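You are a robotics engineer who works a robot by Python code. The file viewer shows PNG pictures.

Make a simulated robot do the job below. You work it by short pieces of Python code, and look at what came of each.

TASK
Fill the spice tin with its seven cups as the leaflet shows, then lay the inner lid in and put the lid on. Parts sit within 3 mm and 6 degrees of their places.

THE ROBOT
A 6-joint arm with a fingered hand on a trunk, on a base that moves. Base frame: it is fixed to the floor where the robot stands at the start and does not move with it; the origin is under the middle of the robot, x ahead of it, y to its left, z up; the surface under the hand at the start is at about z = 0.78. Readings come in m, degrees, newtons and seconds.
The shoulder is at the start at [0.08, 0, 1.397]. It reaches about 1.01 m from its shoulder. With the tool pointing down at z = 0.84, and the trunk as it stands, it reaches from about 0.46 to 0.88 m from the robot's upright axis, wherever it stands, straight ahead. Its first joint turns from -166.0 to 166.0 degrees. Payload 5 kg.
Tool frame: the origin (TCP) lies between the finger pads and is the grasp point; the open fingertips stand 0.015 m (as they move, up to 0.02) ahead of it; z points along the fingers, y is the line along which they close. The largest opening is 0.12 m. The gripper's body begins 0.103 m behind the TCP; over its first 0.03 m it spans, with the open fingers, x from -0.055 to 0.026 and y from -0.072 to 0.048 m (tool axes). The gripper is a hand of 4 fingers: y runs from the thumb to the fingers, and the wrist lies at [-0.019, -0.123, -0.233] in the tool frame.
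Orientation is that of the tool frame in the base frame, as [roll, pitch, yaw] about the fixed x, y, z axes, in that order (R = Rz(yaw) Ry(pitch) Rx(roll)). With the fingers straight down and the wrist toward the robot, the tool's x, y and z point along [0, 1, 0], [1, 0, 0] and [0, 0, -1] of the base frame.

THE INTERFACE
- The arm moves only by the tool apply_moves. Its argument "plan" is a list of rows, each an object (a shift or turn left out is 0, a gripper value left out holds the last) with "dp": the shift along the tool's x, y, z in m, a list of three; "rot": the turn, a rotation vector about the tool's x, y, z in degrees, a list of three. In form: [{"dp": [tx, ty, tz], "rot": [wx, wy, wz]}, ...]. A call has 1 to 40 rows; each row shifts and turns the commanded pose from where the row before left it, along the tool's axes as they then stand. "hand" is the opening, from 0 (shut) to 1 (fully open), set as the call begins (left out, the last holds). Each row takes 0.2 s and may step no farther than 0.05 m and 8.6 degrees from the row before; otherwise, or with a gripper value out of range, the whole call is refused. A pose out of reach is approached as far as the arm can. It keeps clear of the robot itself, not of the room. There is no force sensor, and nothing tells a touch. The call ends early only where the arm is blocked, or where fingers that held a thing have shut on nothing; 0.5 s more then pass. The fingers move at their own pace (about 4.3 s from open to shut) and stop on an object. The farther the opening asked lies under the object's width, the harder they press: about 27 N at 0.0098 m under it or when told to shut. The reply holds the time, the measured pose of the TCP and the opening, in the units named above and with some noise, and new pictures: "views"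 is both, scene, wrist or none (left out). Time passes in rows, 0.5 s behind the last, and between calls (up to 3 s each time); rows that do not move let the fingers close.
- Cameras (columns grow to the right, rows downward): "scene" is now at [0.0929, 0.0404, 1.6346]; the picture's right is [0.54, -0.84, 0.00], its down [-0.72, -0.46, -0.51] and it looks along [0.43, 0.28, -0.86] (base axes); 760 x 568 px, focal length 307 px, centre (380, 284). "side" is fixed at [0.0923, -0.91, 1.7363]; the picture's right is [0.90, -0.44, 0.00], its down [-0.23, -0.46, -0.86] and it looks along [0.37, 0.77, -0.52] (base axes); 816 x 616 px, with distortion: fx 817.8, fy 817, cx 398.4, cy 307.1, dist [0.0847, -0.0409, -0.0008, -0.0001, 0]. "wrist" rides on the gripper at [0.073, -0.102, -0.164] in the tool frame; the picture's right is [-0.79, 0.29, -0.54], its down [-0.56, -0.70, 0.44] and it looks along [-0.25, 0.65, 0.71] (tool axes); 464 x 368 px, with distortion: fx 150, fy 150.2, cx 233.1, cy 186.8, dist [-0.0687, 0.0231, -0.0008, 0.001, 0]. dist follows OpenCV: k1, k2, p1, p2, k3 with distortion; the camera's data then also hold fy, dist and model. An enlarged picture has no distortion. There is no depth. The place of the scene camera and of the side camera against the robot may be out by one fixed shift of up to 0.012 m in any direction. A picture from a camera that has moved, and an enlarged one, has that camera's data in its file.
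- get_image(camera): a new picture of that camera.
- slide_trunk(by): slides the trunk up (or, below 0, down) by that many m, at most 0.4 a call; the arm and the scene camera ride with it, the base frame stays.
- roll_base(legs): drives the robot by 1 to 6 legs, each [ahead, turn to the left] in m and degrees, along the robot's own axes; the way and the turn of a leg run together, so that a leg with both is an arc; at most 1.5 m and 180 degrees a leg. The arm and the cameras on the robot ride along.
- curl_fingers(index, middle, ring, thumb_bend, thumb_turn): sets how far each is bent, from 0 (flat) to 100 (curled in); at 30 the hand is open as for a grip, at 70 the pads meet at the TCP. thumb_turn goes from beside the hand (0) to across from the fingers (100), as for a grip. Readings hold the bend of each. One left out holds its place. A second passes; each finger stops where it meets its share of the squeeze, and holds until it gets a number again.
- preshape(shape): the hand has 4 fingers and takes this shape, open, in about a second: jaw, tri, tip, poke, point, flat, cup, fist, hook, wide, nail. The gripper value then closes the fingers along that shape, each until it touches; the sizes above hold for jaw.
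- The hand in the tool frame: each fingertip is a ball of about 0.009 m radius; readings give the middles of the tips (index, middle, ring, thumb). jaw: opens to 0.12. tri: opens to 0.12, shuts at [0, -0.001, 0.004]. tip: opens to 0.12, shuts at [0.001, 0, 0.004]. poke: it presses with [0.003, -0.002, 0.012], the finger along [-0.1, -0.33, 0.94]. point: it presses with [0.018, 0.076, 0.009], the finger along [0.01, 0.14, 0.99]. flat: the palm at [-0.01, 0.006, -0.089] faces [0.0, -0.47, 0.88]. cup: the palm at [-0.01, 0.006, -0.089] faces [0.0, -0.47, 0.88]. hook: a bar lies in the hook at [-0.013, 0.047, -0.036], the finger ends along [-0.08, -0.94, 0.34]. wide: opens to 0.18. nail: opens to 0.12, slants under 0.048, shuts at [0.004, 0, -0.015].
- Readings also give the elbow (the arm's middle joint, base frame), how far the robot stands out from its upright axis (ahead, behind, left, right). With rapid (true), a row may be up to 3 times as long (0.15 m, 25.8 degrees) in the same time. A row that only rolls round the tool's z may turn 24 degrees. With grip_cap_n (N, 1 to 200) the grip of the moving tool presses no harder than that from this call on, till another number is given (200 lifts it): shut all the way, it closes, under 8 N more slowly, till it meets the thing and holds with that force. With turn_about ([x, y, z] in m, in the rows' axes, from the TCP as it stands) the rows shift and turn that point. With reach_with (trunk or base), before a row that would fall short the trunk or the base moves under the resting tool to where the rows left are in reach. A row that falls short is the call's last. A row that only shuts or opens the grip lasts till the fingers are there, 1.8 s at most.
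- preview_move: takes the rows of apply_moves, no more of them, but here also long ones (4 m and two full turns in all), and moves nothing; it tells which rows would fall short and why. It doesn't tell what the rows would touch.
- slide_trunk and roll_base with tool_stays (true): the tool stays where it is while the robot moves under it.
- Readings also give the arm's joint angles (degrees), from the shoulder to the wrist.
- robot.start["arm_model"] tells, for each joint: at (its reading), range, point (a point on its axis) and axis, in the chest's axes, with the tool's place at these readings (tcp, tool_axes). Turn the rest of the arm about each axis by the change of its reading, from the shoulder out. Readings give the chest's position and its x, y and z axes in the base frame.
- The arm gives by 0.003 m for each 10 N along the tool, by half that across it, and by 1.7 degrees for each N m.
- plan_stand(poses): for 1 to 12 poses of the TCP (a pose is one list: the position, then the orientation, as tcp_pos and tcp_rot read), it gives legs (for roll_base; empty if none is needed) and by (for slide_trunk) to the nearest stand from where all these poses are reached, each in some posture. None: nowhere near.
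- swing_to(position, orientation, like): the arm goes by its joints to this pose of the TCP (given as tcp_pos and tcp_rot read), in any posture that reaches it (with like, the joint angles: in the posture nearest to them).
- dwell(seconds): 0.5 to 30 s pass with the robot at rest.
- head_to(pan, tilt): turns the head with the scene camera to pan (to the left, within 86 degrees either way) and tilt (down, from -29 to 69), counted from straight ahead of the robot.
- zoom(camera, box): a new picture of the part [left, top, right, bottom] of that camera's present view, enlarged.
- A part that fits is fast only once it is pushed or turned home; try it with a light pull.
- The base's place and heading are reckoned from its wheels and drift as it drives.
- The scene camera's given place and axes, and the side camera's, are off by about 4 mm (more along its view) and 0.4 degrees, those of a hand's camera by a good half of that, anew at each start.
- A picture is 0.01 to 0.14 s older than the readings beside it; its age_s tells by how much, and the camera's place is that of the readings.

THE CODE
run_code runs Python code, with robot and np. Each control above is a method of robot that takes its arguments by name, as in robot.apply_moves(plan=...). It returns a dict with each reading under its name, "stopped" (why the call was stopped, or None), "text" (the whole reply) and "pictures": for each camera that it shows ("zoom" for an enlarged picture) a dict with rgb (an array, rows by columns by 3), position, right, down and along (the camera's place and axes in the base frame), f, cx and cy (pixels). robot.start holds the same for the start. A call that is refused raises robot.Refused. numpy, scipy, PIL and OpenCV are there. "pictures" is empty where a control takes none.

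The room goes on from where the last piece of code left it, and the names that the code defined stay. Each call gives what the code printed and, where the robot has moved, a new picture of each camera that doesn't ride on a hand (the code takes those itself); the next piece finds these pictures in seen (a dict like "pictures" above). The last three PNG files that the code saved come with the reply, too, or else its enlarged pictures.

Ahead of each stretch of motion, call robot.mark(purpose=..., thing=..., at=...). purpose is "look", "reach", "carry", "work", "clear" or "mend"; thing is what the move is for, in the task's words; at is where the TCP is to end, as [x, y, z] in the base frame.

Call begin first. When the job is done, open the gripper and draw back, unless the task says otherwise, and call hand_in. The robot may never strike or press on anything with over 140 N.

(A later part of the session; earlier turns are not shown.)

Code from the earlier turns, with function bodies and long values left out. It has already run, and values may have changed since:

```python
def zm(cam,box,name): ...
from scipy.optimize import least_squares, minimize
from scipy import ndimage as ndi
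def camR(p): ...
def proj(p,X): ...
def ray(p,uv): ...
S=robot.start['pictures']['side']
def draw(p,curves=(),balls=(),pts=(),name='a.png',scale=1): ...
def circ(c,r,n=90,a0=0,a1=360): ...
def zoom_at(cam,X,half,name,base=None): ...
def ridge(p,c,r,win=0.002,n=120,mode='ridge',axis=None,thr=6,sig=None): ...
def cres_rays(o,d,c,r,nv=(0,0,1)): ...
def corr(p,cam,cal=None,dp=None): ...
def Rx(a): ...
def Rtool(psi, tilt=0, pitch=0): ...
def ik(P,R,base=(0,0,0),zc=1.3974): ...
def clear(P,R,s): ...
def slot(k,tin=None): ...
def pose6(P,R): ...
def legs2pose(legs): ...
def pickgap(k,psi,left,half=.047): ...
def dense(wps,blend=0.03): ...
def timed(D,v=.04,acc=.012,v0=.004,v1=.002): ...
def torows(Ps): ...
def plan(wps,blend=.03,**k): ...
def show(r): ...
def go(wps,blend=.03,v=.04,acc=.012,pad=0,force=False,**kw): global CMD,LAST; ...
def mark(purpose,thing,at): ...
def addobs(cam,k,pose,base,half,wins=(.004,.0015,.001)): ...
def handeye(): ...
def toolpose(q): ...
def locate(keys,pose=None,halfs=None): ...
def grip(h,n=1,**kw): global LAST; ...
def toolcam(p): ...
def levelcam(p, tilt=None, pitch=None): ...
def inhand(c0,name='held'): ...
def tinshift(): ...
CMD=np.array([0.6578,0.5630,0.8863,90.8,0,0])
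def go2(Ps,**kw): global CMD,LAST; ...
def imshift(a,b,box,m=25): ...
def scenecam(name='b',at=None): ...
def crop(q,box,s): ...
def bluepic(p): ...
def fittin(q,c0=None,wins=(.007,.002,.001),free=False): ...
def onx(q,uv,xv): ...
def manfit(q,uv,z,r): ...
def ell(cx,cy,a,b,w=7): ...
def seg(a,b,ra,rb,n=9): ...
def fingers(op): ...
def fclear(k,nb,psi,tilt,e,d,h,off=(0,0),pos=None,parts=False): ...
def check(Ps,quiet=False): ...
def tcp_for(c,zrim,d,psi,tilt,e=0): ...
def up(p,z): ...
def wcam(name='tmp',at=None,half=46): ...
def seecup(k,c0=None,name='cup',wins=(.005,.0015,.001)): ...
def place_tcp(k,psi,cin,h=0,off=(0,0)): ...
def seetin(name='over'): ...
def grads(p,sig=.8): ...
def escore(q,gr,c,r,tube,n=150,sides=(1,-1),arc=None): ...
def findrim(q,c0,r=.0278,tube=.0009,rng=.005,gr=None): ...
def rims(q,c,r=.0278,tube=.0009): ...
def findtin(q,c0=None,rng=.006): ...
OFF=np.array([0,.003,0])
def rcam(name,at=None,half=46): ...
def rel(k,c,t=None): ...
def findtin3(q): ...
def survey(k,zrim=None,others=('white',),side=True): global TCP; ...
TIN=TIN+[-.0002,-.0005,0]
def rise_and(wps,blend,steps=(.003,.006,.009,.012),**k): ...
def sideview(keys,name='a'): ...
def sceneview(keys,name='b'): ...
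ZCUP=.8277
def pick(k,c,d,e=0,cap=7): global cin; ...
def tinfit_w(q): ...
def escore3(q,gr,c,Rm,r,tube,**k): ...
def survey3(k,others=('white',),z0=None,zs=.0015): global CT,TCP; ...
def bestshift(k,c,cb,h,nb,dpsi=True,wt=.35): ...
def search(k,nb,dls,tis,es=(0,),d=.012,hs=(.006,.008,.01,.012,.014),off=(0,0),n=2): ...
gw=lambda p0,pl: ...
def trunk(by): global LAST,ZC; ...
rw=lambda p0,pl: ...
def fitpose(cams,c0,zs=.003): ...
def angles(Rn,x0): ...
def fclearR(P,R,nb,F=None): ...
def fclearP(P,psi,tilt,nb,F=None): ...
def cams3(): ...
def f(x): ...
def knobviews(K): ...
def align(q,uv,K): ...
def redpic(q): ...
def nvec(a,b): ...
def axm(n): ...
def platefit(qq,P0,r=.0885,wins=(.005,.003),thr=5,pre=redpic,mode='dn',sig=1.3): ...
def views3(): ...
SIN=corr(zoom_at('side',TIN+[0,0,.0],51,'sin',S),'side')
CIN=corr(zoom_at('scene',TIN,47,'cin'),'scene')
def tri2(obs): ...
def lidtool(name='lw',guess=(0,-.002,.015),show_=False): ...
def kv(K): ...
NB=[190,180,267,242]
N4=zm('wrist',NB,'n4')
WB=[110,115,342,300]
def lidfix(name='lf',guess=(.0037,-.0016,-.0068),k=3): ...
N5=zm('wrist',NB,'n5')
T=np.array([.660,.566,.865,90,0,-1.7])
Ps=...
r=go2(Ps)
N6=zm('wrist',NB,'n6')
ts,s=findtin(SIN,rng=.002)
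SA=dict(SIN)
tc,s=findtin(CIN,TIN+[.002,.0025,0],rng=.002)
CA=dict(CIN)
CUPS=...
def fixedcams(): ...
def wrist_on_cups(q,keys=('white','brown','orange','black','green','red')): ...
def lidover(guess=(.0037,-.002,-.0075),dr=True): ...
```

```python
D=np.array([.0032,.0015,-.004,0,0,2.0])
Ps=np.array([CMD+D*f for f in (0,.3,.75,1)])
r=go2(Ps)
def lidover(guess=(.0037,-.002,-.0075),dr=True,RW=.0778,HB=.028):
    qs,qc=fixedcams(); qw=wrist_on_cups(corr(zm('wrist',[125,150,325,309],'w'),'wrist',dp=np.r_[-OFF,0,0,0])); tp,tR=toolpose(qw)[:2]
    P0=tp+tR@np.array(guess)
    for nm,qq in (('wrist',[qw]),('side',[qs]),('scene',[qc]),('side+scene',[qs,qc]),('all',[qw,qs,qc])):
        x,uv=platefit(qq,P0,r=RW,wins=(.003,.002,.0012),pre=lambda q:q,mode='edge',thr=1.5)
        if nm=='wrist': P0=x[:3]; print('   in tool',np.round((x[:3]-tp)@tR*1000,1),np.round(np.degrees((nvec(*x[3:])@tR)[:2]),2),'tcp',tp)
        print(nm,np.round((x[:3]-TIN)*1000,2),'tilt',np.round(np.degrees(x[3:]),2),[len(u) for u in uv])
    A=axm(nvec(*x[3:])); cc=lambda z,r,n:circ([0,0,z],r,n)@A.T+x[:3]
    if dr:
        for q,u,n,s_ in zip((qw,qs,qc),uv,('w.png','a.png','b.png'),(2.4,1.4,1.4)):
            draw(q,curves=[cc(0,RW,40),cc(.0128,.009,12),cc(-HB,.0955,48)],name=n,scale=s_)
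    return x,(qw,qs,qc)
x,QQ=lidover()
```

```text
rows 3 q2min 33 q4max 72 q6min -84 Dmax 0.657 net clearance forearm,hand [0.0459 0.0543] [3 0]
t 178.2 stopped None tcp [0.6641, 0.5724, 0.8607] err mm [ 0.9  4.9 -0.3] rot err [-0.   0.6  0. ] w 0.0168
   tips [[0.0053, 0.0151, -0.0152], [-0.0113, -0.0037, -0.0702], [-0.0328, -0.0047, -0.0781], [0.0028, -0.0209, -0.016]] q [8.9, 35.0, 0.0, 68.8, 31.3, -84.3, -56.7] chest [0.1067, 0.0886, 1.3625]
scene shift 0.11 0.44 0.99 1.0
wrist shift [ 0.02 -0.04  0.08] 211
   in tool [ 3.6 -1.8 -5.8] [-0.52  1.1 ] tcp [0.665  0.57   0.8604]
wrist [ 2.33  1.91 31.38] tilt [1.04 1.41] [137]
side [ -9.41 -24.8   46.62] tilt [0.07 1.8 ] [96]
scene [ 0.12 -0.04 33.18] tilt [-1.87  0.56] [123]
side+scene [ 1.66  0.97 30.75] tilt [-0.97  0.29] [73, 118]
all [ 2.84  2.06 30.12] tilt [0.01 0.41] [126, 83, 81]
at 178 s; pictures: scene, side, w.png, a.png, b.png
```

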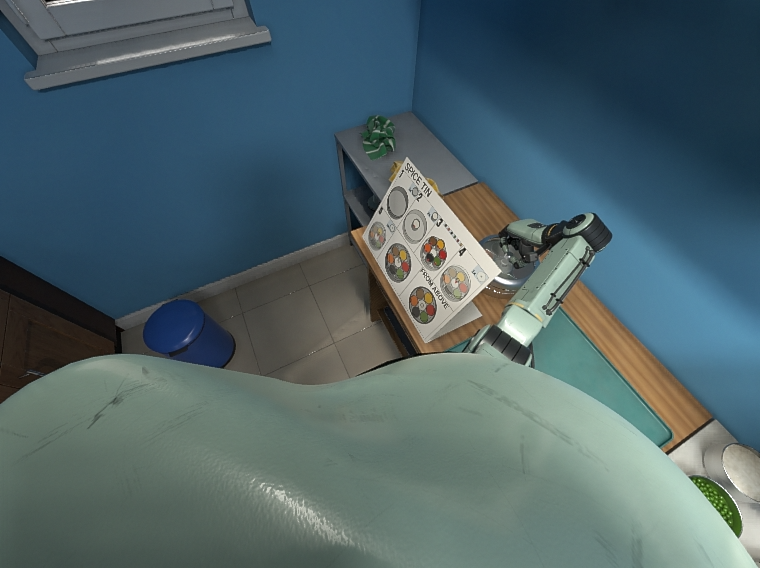

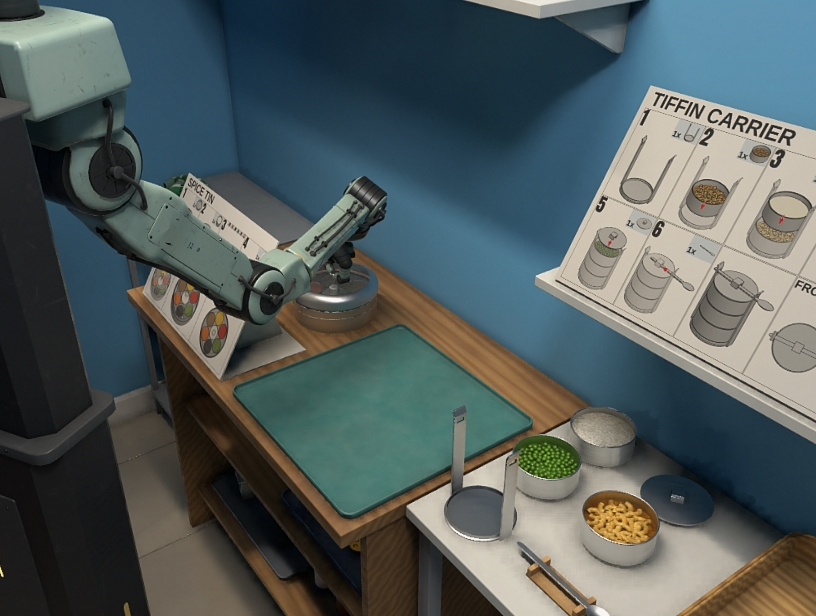

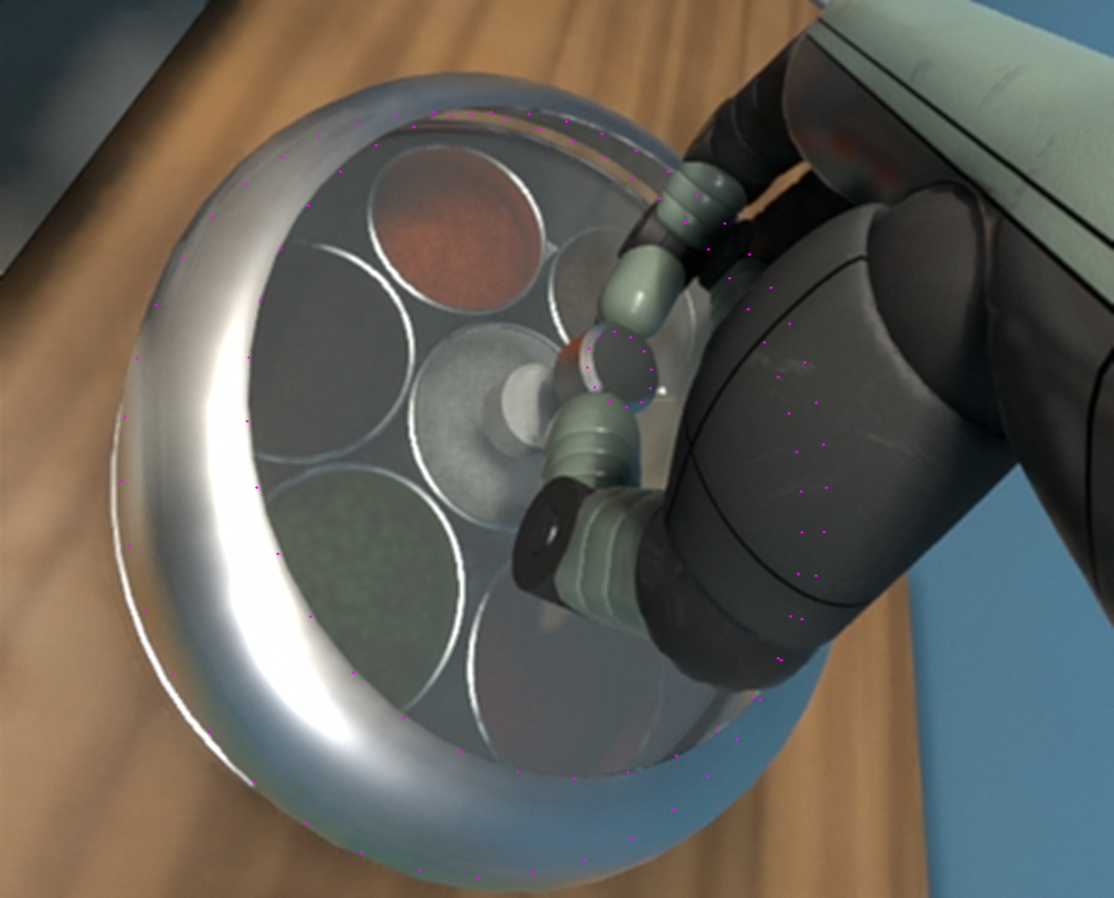

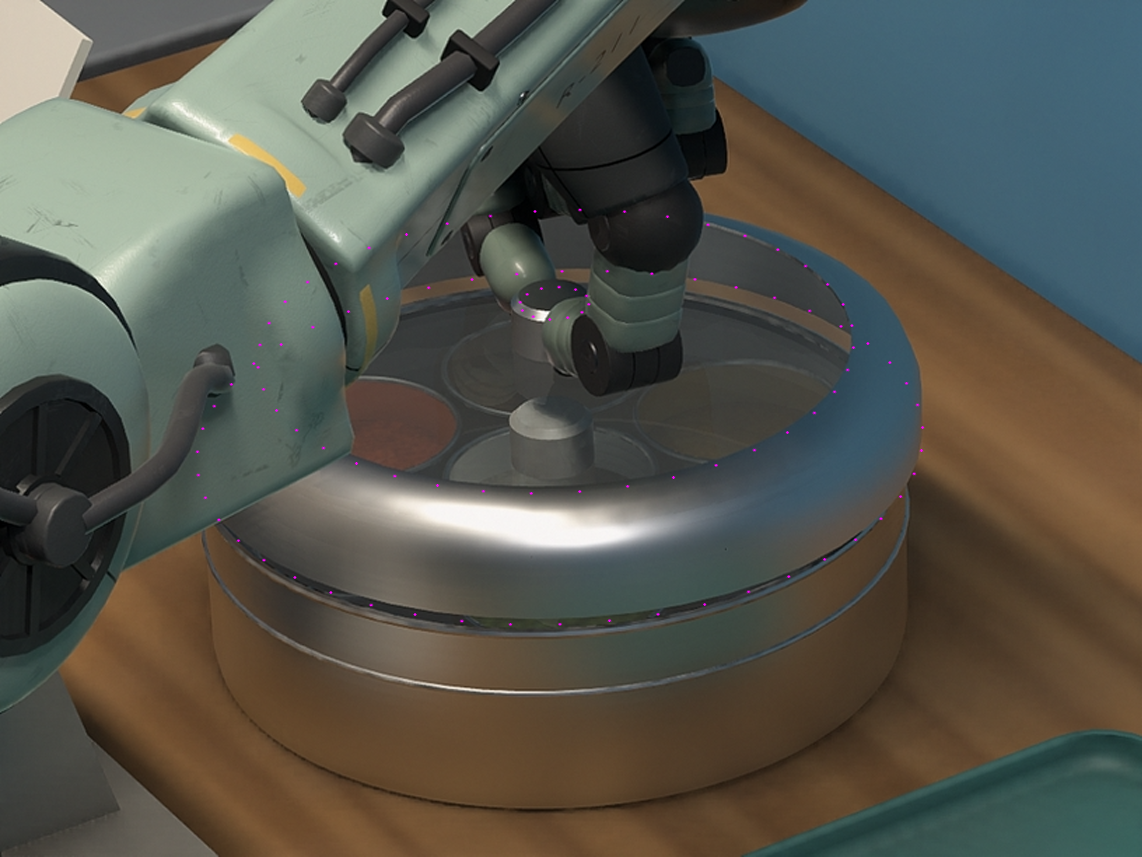

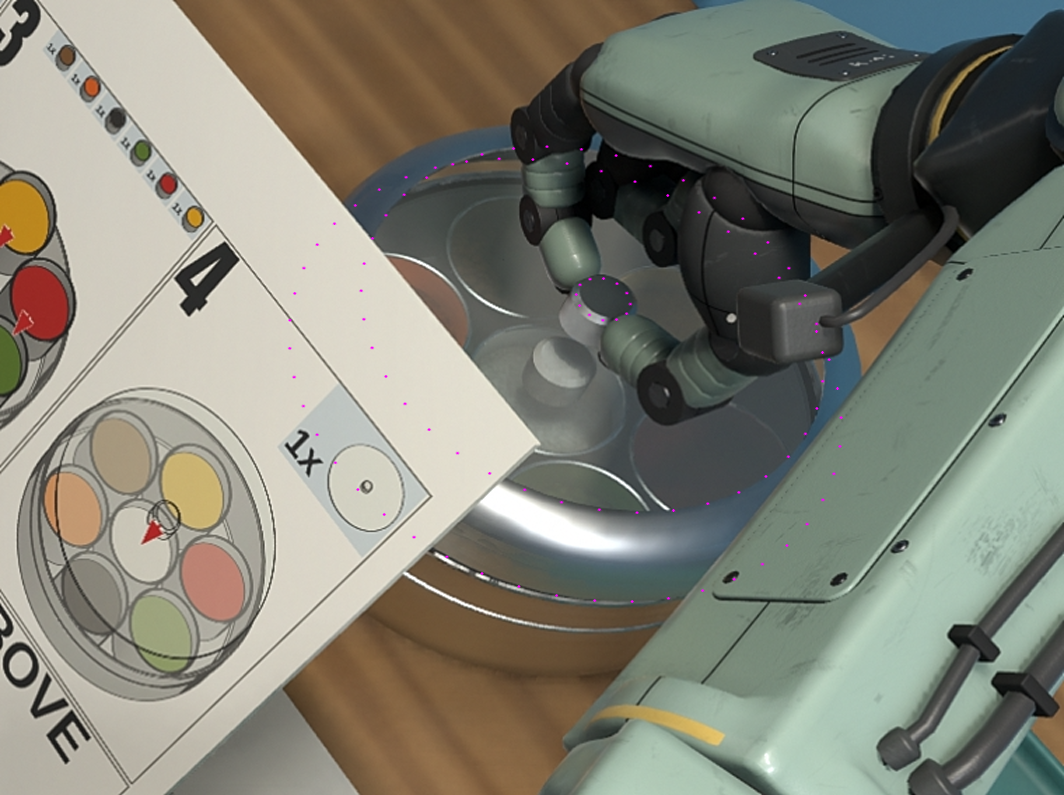

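```python
qw,qs,qc=QQ
un=lambda u,s:(np.array(u,float)+.5)/s-.5
K=tri2([(qw,un((625,367),2.4)),(qs,un((552,295),1.4)),(qc,un((607,296),1.4))]); print('knob',(K-TIN)*1000,[np.round((proj(q,K)[0]+.5)*s-.5,1) for q,s in zip(QQ,(2.4,1.4,1.4))])
def cedge(p,X,wpx,sig=1.0,thr=3):
    q=proj(p,X); t=np.roll(q,-1,0)-np.roll(q,1,0); t/=np.linalg.norm(t,axis=1)[:,None]; nrm=np.c_[t[:,1],-t[:,0]]
    s=np.arange(-wpx-4,wpx+4.01,.25); im=p['rgb'].astype(float); h,w=im.shape[:2]; out=[]; idx=[]
    for i in range(len(q)):
        P=q[i]+s[:,None]*nrm[i]
        if P.min()<1 or P[:,0].max()>w-2 or P[:,1].max()>h-2: continue
        v=np.array([np.mean([ndi.map_coordinates(im[...,c],(P+k*t[i]).T[::-1],order=1) for k in (-2,0,2)],0) for c in range(3)])
        d1=ndi.gaussian_filter1d(v,sig*4,order=1,mode='nearest',axis=1)-ndi.gaussian_filter1d(v,sig*10,order=1,mode='nearest',axis=1)
        d=np.linalg.norm(d1,axis=0)*sig*4; d[abs(s)>wpx]=0; j=d.argmax()
        if d[j]>thr and abs(s[j])<wpx-.3: out.append(P[j]); idx.append(i)
    return np.array(out).reshape(-1,2),np.array(idx,int)
def lidjoint(QQ,x0,RW0=.0782,wins=(.0018,.0012,.0008),use=(0,1,2),freeR=True):
    x=np.r_[x0,RW0]; ang=np.arange(240)*1.5
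    rngs=[lambda a:(a>75)&(a<335),lambda a:(a>215)|(a<38),lambda a:((a>40)&(a<100))|((a>183)&(a<258))|((a>278)&(a<312))]
    for w in wins:
        A=axm(nvec(*x[3:5])); obs=[]
        for i in use:
            q=QQ[i]; ppm=q['f']/((x[:3]-q['position'])@camR(q)[2])
            C=circ([0,0,0],x[5],240); a=np.degrees(np.arctan2(C[:,1],C[:,0]))%360
            uv,ix=cedge(q,C@A.T+x[:3],max(2,w*ppm),thr=1.2); ok=rngs[i](a[ix]); obs.append((i,uv[ok],ray(q,uv[ok])))
        f=lambda v:np.concatenate([cres_rays(QQ[i]['position'],d,v[:3],v[5],nvec(*v[3:5]))/.0003 for i,u,d in obs]+[[(v[5]-RW0)/(.001 if freeR else 1e-6)]])
        x=least_squares(f,x,loss='soft_l1',x_scale=[.001]*3+[.01]*2+[.001]).x
    print(use,np.round((x[:3]-TIN)*1000,2),'tilt',np.round(np.degrees(x[3:5]),2),'r',round(x[5]*1000,2),[(len(u),round(np.median(abs(cres_rays(QQ[i]['position'],d,x[:3],x[5],nvec(*x[3:5]))))*1000,2)) for i,u,d in obs])
    return x,obs
x0=np.r_[K-[0,0,.0128],0,.025]
for use in ((0,1),(0,2),(1,2),(0,1,2)): x,obs=lidjoint(QQ,x0,use=use)
def drawlid(QQ,x,obs=None,HB=.028):
    A=axm(nvec(*x[3:5])); cc=lambda z,r,n:circ([0,0,z],r,n)@A.T+x[:3]
    for i,(q,n,s_) in enumerate(zip(QQ,('w.png','a.png','b.png'),(2.4,1.4,1.4))):
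        draw(q,curves=[cc(0,x[5],40),cc(.0128,.009,12),cc(-HB,.0955,48)],name=n,scale=s_)
drawlid(QQ,x)
```

```text
knob [ 2.2805  1.0264 46.1329] [array([624.1, 366.9]), array([553.2, 294.1]), array([606.4, 296.2])]
(0, 1) [ 2.42  2.01 31.86] tilt [0.56 0.49] r 77.71 [(159, np.float64(0.11)), (117, np.float64(0.05))]
(0, 2) [ 2.97  2.16 31.71] tilt [-0.25  1.27] r 78.25 [(124, np.float64(0.2)), (70, np.float64(0.29))]
(1, 2) [ 2.41  0.62 32.52] tilt [0.47 0.32] r 77.12 [(116, np.float64(0.05)), (74, np.float64(0.11))]
(0, 1, 2) [ 2.45  1.72 31.56] tilt [0.48 0.86] r 77.64 [(148, np.float64(0.18)), (120, np.float64(0.1)), (72, np.float64(0.37))]
at 178 s; pictures: w.png, a.png, b.png
```

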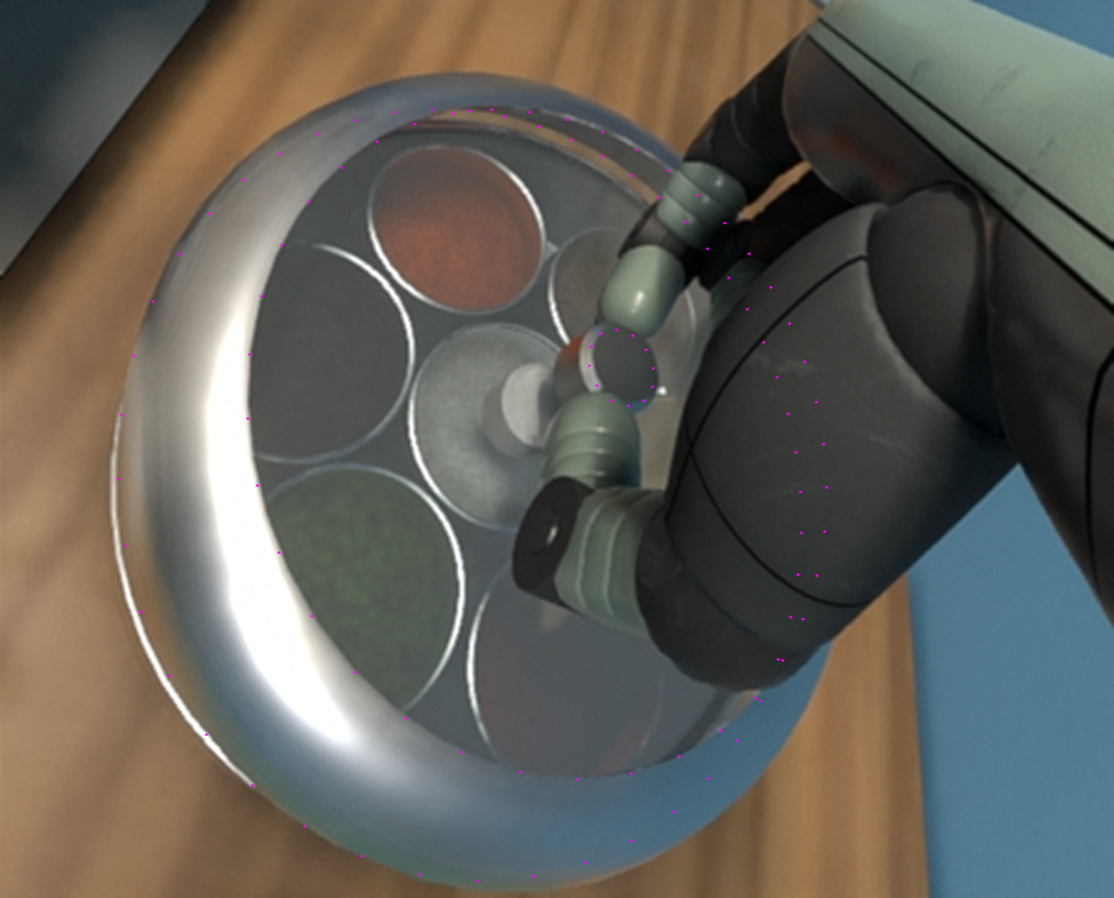

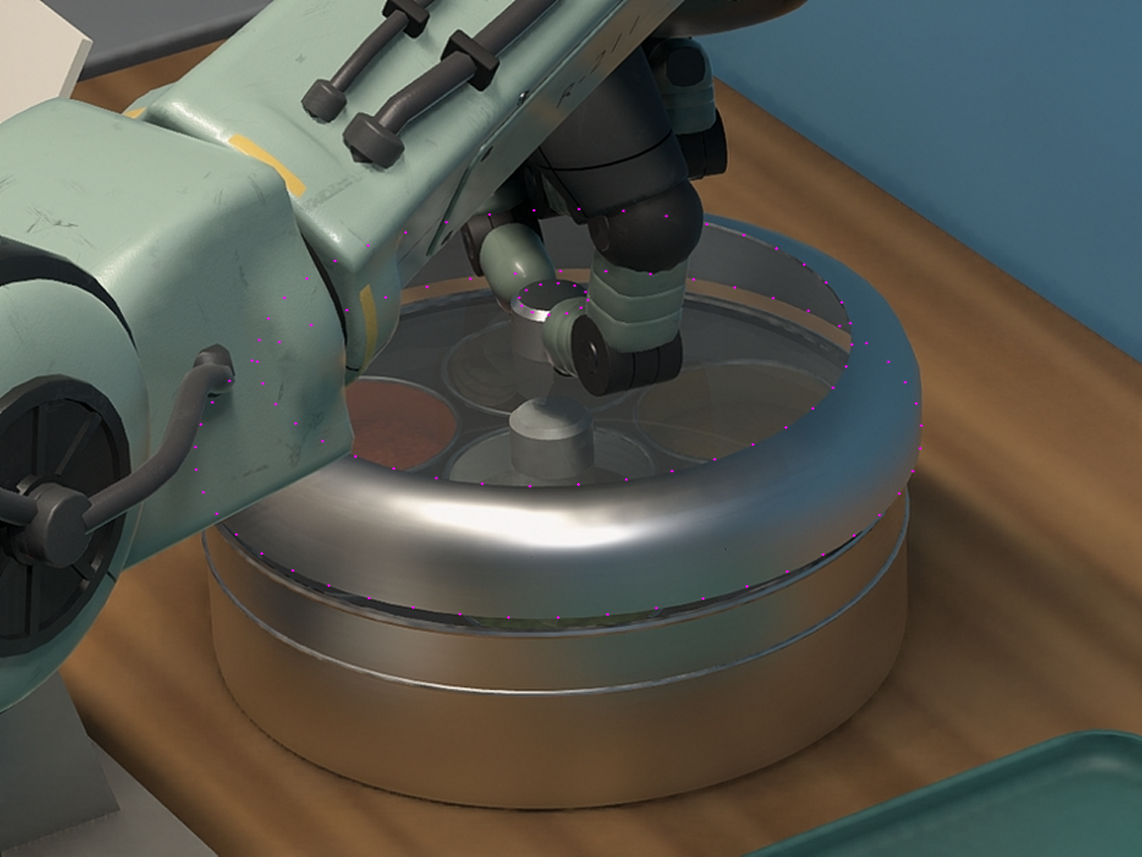

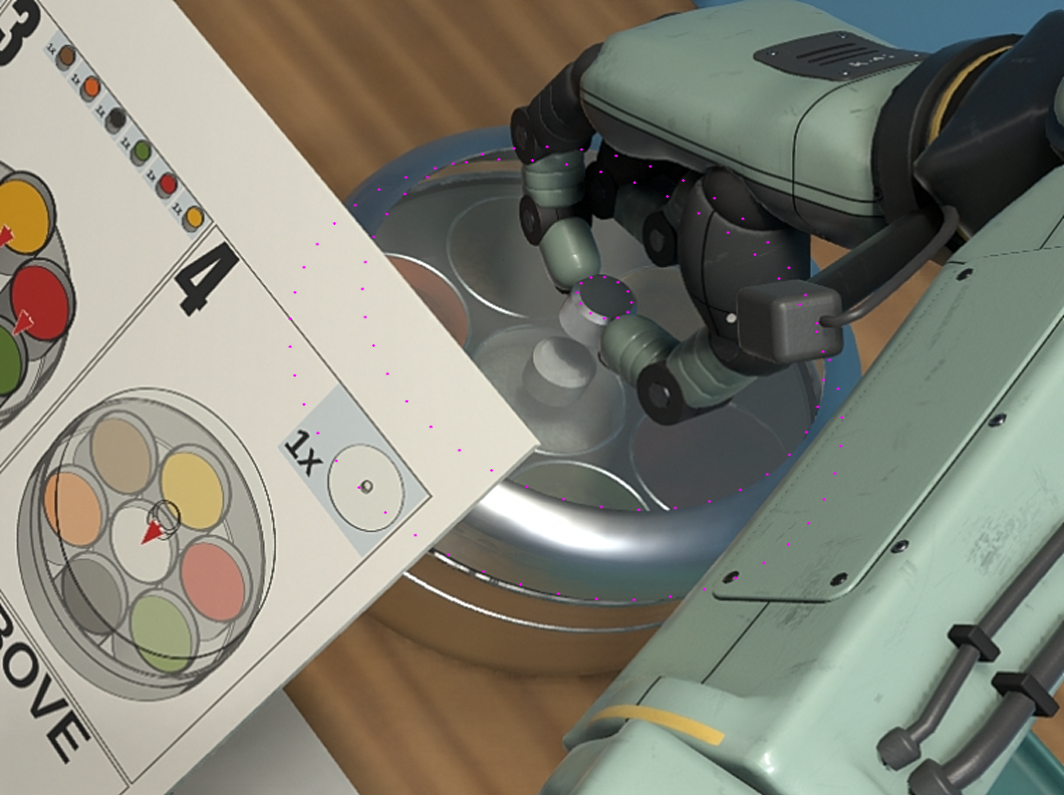

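```python
D=np.array([-.0019,-.0009,-.001,0,0,0])
r=go2(np.array([CMD+D*f for f in (0,.5,1)]))
def lidnow(guess=(.0037,-.0019,-.0062),dr=True):
    qs,qc=fixedcams(); qw=wrist_on_cups(corr(zm('wrist',[125,150,325,309],'w'),'wrist',dp=np.r_[-OFF,0,0,0])); tp,tR=toolpose(qw)[:2]
    QQ=(qw,qs,qc)
    x,uv=platefit([qw],tp+tR@np.array(guess),r=.0776,wins=(.003,.002,.0012),pre=lambda q:q,mode='edge',thr=1.5)
    print('wrist',np.round((x[:3]-TIN)*1000,2),np.round(np.degrees(x[3:]),2),'in tool',np.round((x[:3]-tp)@tR*1000,1),np.round(np.degrees((nvec(*x[3:])@tR)[:2]),2),'tcp',tp)
    for use in ((0,1),(1,2),(0,1,2)): y,obs=lidjoint(QQ,x,RW0=.0776,use=use,wins=(.0025,.0015,.001))
    if dr: drawlid(QQ,y)
    return y,QQ
x,QQ=lidnow()
```

```text
rows 2 q2min 34 q4max 71 q6min -85 Dmax 0.657 net clearance forearm,hand [0.0457 0.0565] [2 2]
t 178.9 stopped None tcp [0.6621, 0.5708, 0.8593] err mm [ 0.8  4.2 -0.7] rot err [-0.4  0.5  0.2] w 0.0168
   tips [[0.0053, 0.0151, -0.0152], [-0.0113, -0.0037, -0.0702], [-0.0328, -0.0047, -0.0781], [0.0028, -0.0209, -0.016]] q [8.8, 34.8, 0.0, 69.2, 31.0, -84.6, -56.5] chest [0.1066, 0.0885, 1.3625]
scene shift 0.22 0.33 0.99 1.0
wrist shift [-0.89  0.25  1.3 ] 209
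wrist [-0.12  0.46 30.2 ] [1.21 1.74] in tool [ 3.8 -2.1 -6.2] [-0.68  1.06] tcp [0.6628 0.5688 0.8588]
(0, 1) [ 0.21  0.99 29.84] tilt [0.61 1.25] r 77.88 [(153, np.float64(0.11)), (119, np.float64(0.13))]
(1, 2) [ 0.19 -0.36 30.67] tilt [0.57 0.89] r 77.26 [(120, np.float64(0.11)), (79, np.float64(0.06))]
(0, 1, 2) [ 0.19  0.62 29.92] tilt [0.6  1.29] r 77.72 [(150, np.float64(0.17)), (119, np.float64(0.12)), (75, np.float64(0.38))]
at 179 s; pictures: scene, side, w.png, a.png, b.png
```

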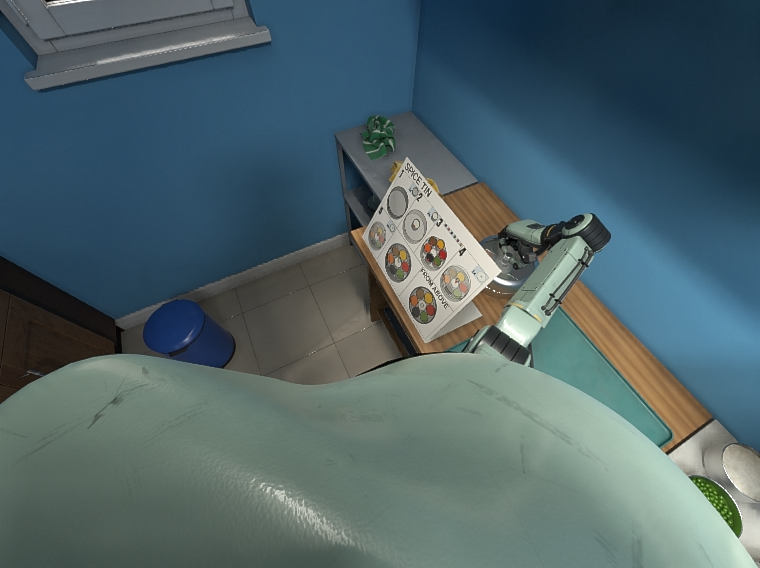

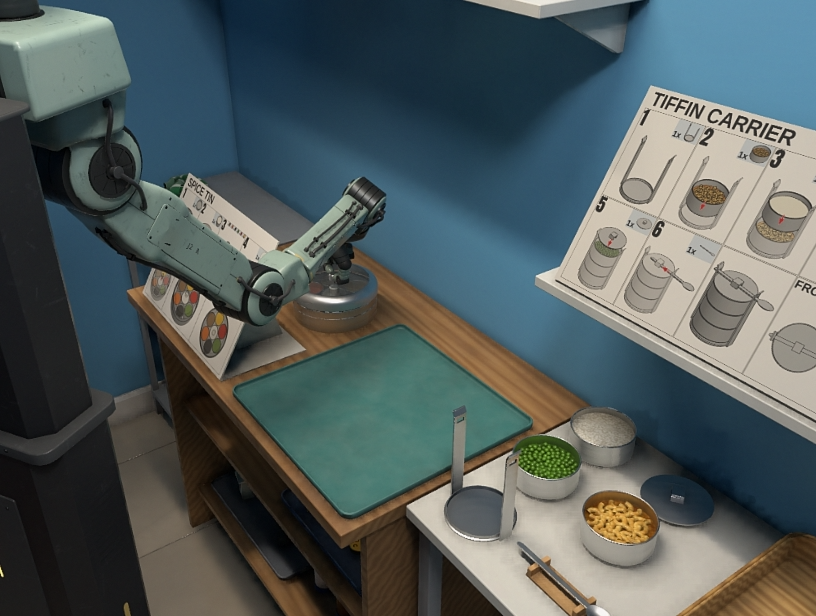

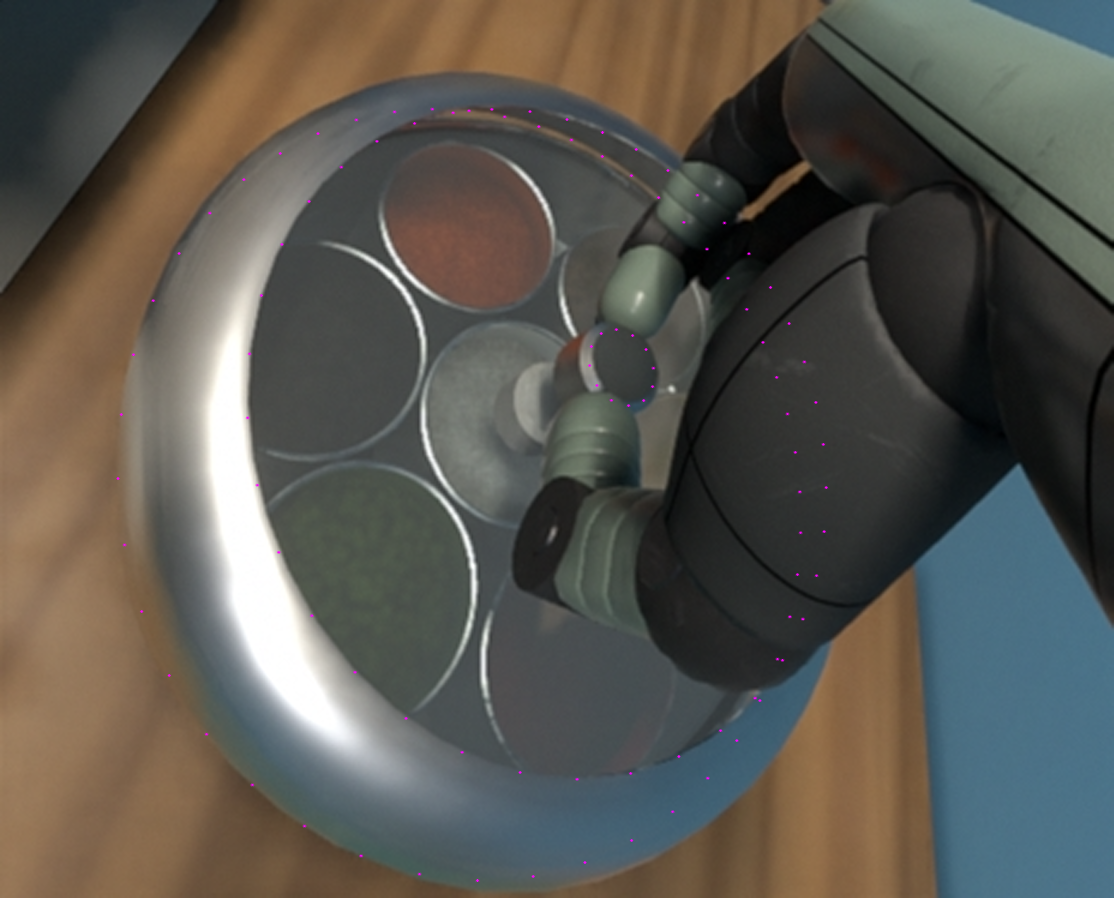

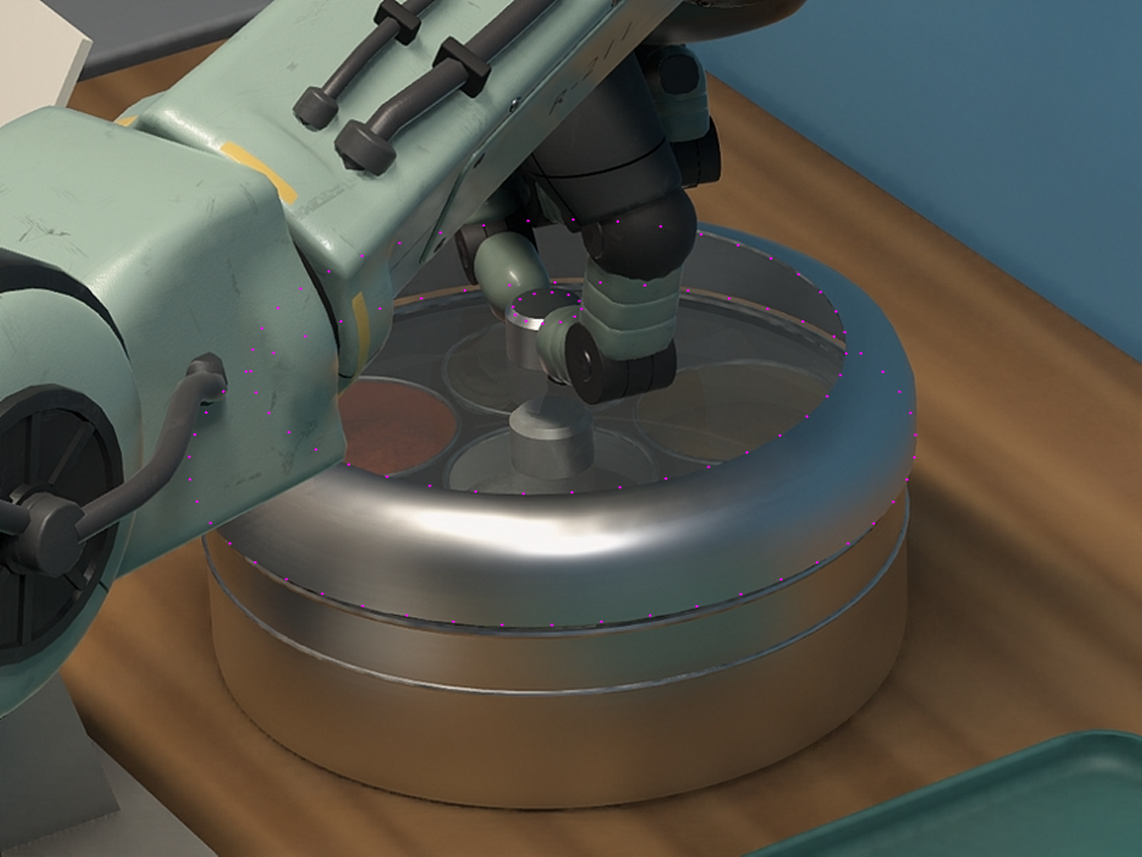

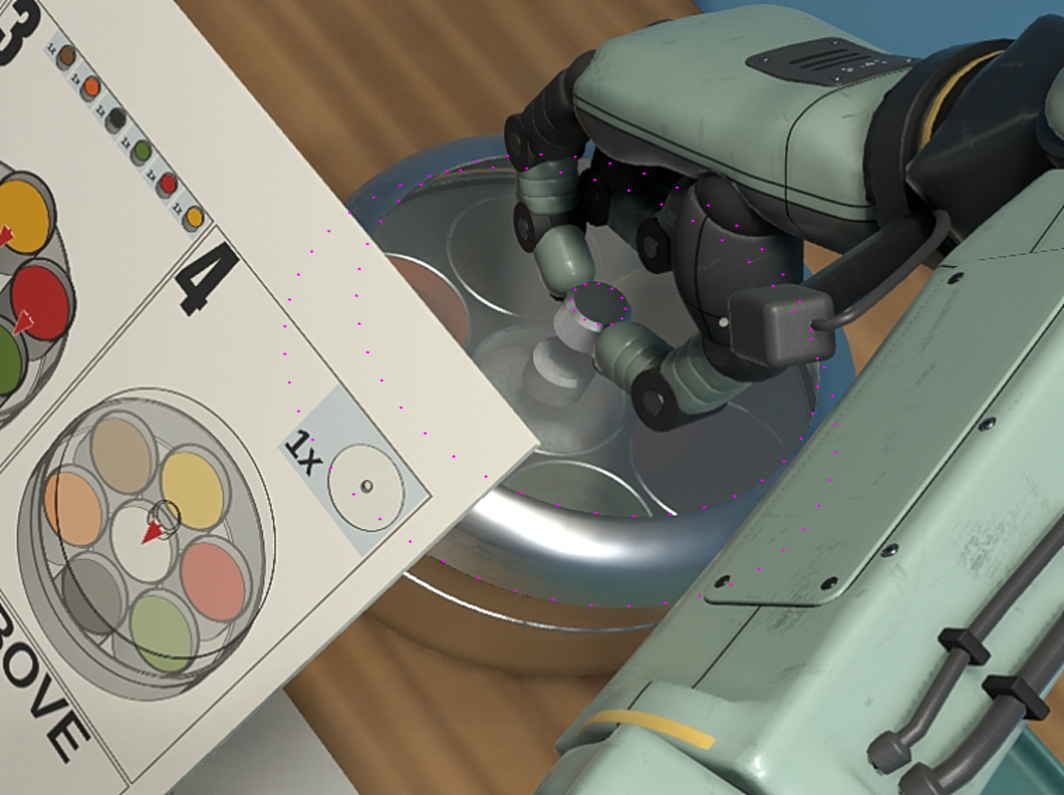

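```python
D=np.array([.0002,0,-.007,0,0,0])
r=go2(np.array([CMD+D*f for f in (0,.2,.45,.75,1)]))
x,QQ=lidnow()
```

```text
rows 4 q2min 34 q4max 71 q6min -85 Dmax 0.658 net clearance forearm,hand [0.0455 0.0565] [4 0]
t 180.0 stopped None tcp [0.6621, 0.572, 0.8518] err mm [ 0.6  5.4 -1.2] rot err [-0.3  0.7  0. ] w 0.0168
   tips [[0.0053, 0.0151, -0.0152], [-0.0113, -0.0037, -0.0702], [-0.0328, -0.0047, -0.0781], [0.0028, -0.0209, -0.016]] q [8.8, 34.7, 0.0, 68.0, 31.0, -83.6, -57.1] chest [0.1067, 0.0886, 1.3625]
scene shift 0.11 0.44 0.99 1.0
wrist shift [-0.65 -0.84 -0.46] 204
wrist [ 0.16  0.12 23.57] [1.62 1.66] in tool [ 3.8 -2.2 -6.6] [-0.98  0.81] tcp [0.6631 0.5685 0.8518]
(0, 1) [ 0.44  0.77 22.63] tilt [0.95 1.09] r 77.88 [(164, np.float64(0.14)), (119, np.float64(0.17))]
(1, 2) [ 0.21 -0.29 23.26] tilt [0.96 0.91] r 77.56 [(119, np.float64(0.15)), (73, np.float64(0.13))]
(0, 1, 2) [ 0.41  0.5  22.77] tilt [0.99 1.03] r 77.79 [(161, np.float64(0.18)), (119, np.float64(0.16)), (70, np.float64(0.35))]
at 180 s; pictures: scene, side, w.png, a.png, b.png
```

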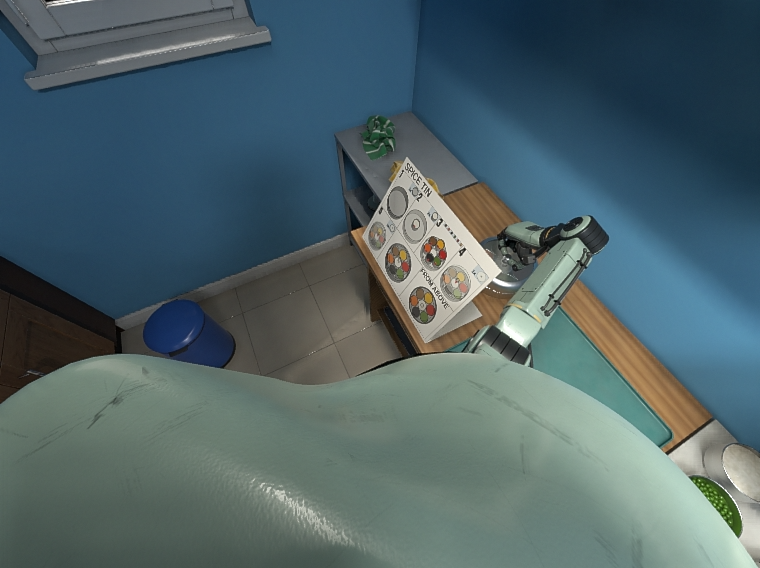

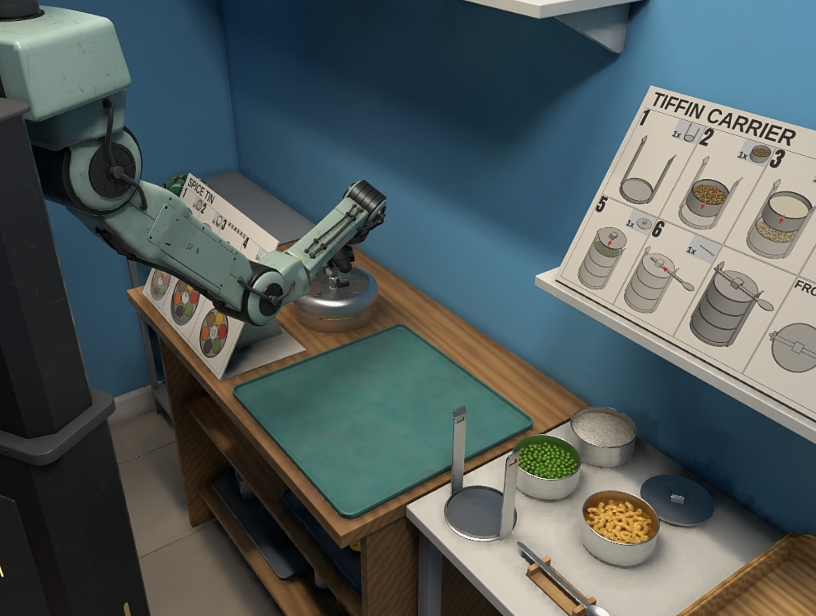

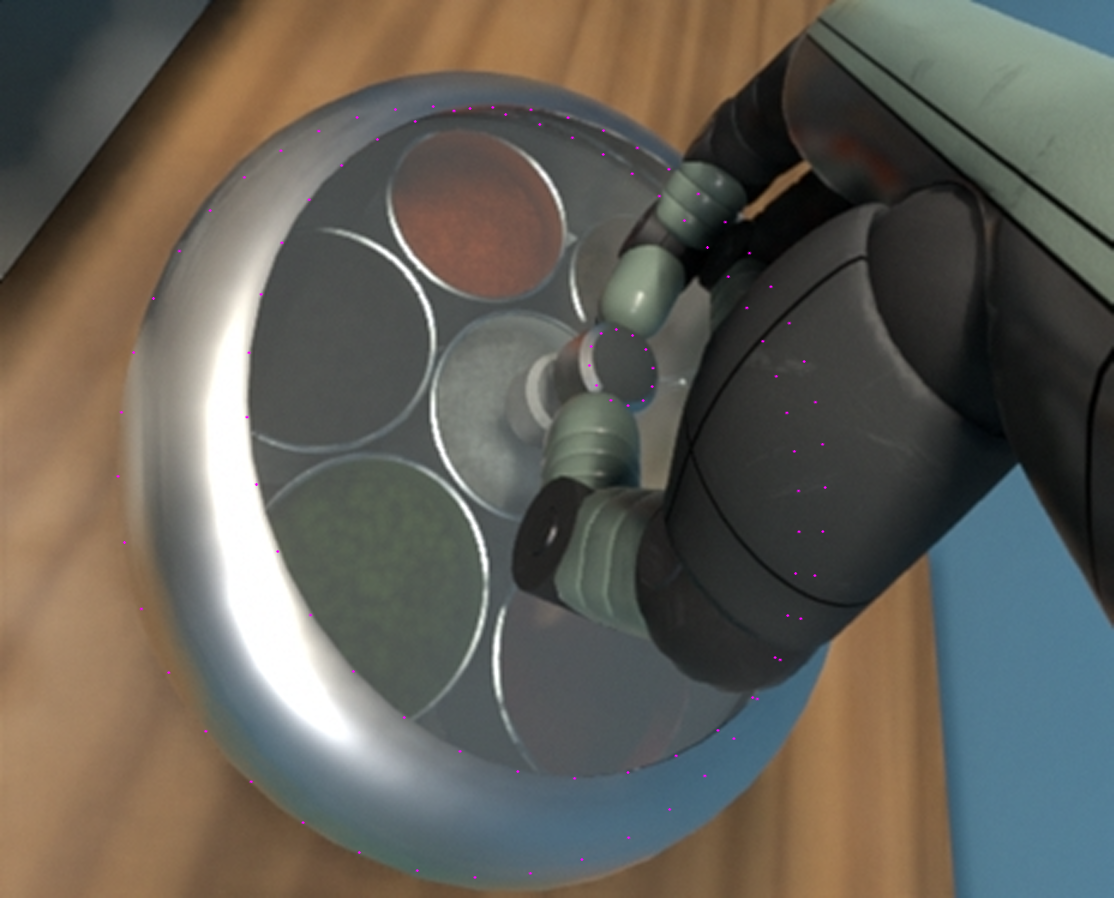

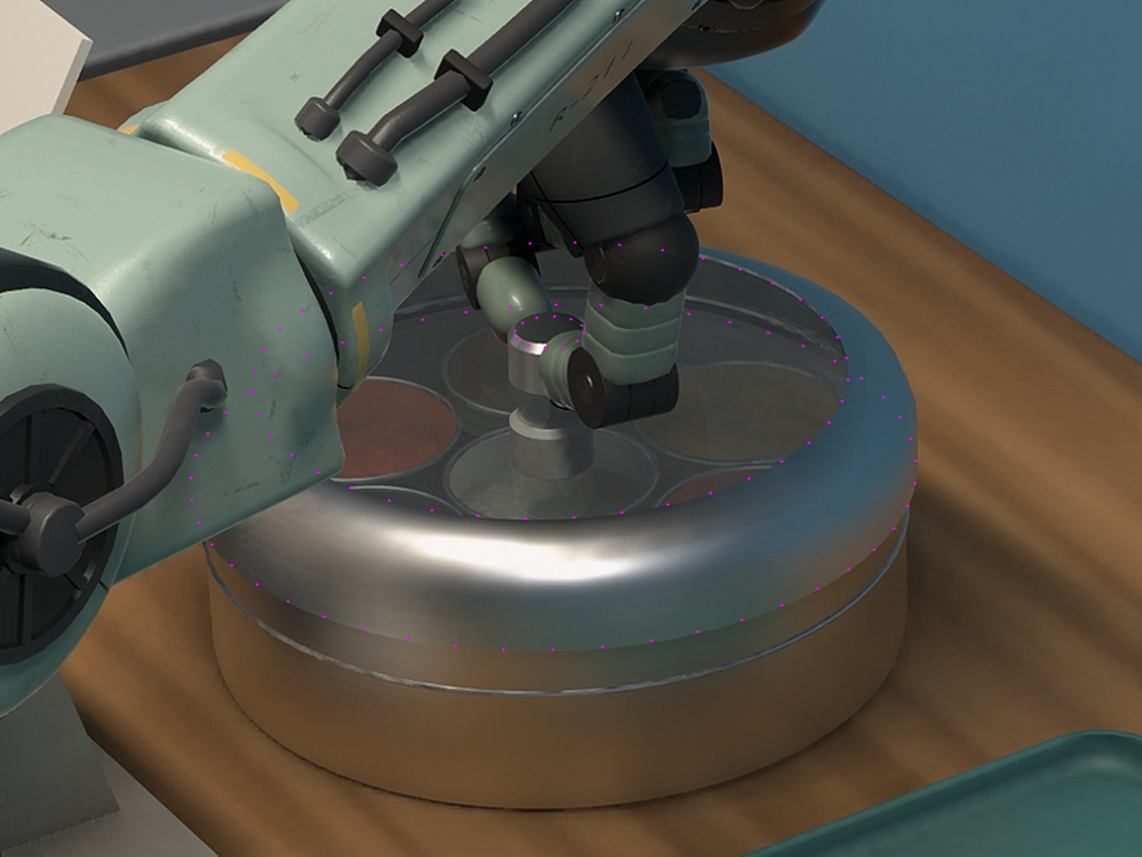

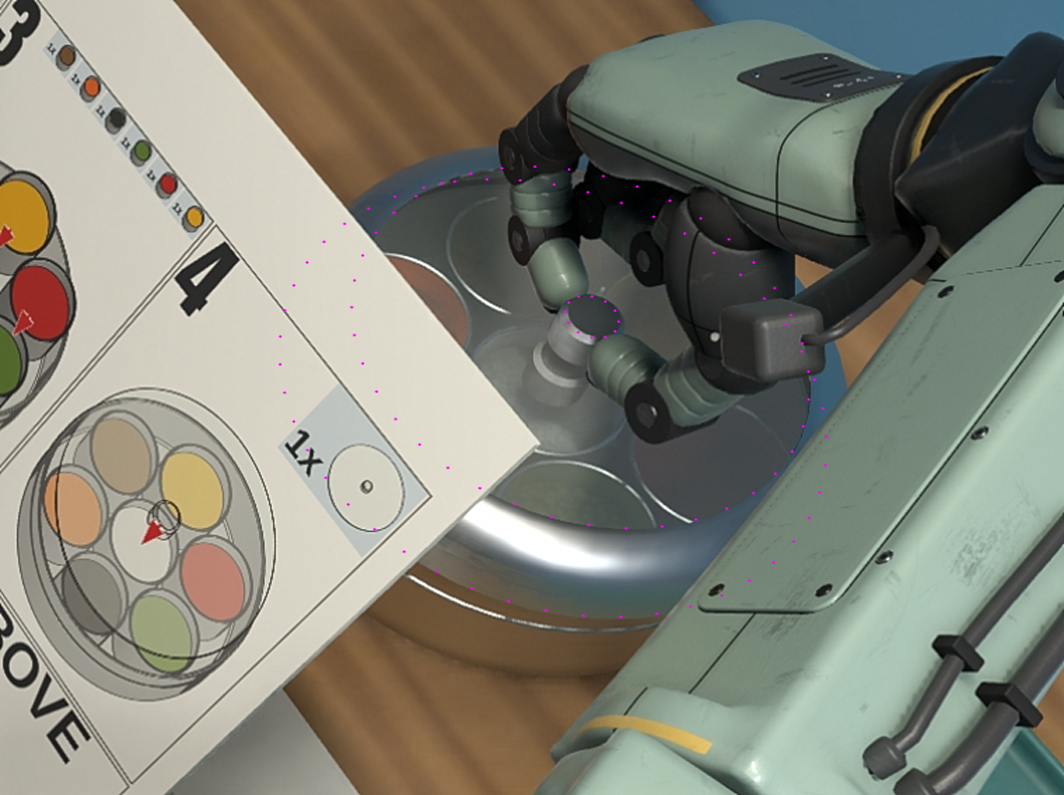

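```python
mark('work','lid',CMD+[0,0,-.012,0,0,0])
D=np.array([-.0002,0,-.010,0,0,0])
r=go2(np.array([CMD+D*f for f in (0,.2,.45,.7,.88,1)]))
x,QQ=lidnow()
```

```text
rows 5 q2min 34 q4max 70 q6min -84 Dmax 0.662 net clearance forearm,hand [0.0454 0.0578] [3 0]
t 181.3 stopped None tcp [0.6616, 0.5719, 0.8444] err mm [0.3 5.3 1.4] rot err [-0.3  0.6  0. ] w 0.0168
   tips [[0.0053, 0.0151, -0.0152], [-0.0113, -0.0037, -0.0702], [-0.0328, -0.0047, -0.0781], [0.0028, -0.0209, -0.016]] q [8.8, 34.4, 0.0, 67.1, 31.1, -82.5, -57.7] chest [0.1065, 0.0883, 1.3626]
scene shift 0.11 0.22 1.0 1.0
wrist shift [-0.51 -0.19  0.95] 211
wrist [-0.06  0.87 15.75] [0.04 0.58] in tool [ 3.4 -1.8 -7.3] [ 0.6 -0.1] tcp [0.6624 0.5689 0.8433]
(0, 1) [ 0.09  1.21 14.73] tilt [0.17 0.34] r 77.76 [(168, np.float64(0.11)), (122, np.float64(0.2))]
(1, 2) [-0.52  0.77 14.89] tilt [0.18 0.66] r 78.15 [(119, np.float64(0.14)), (85, np.float64(0.19))]
(0, 1, 2) [ 0.07  1.11 14.73] tilt [0.1  0.33] r 77.79 [(169, np.float64(0.18)), (121, np.float64(0.18)), (82, np.float64(0.36))]
at 181 s; pictures: scene, side, w.png, a.png, b.png
```

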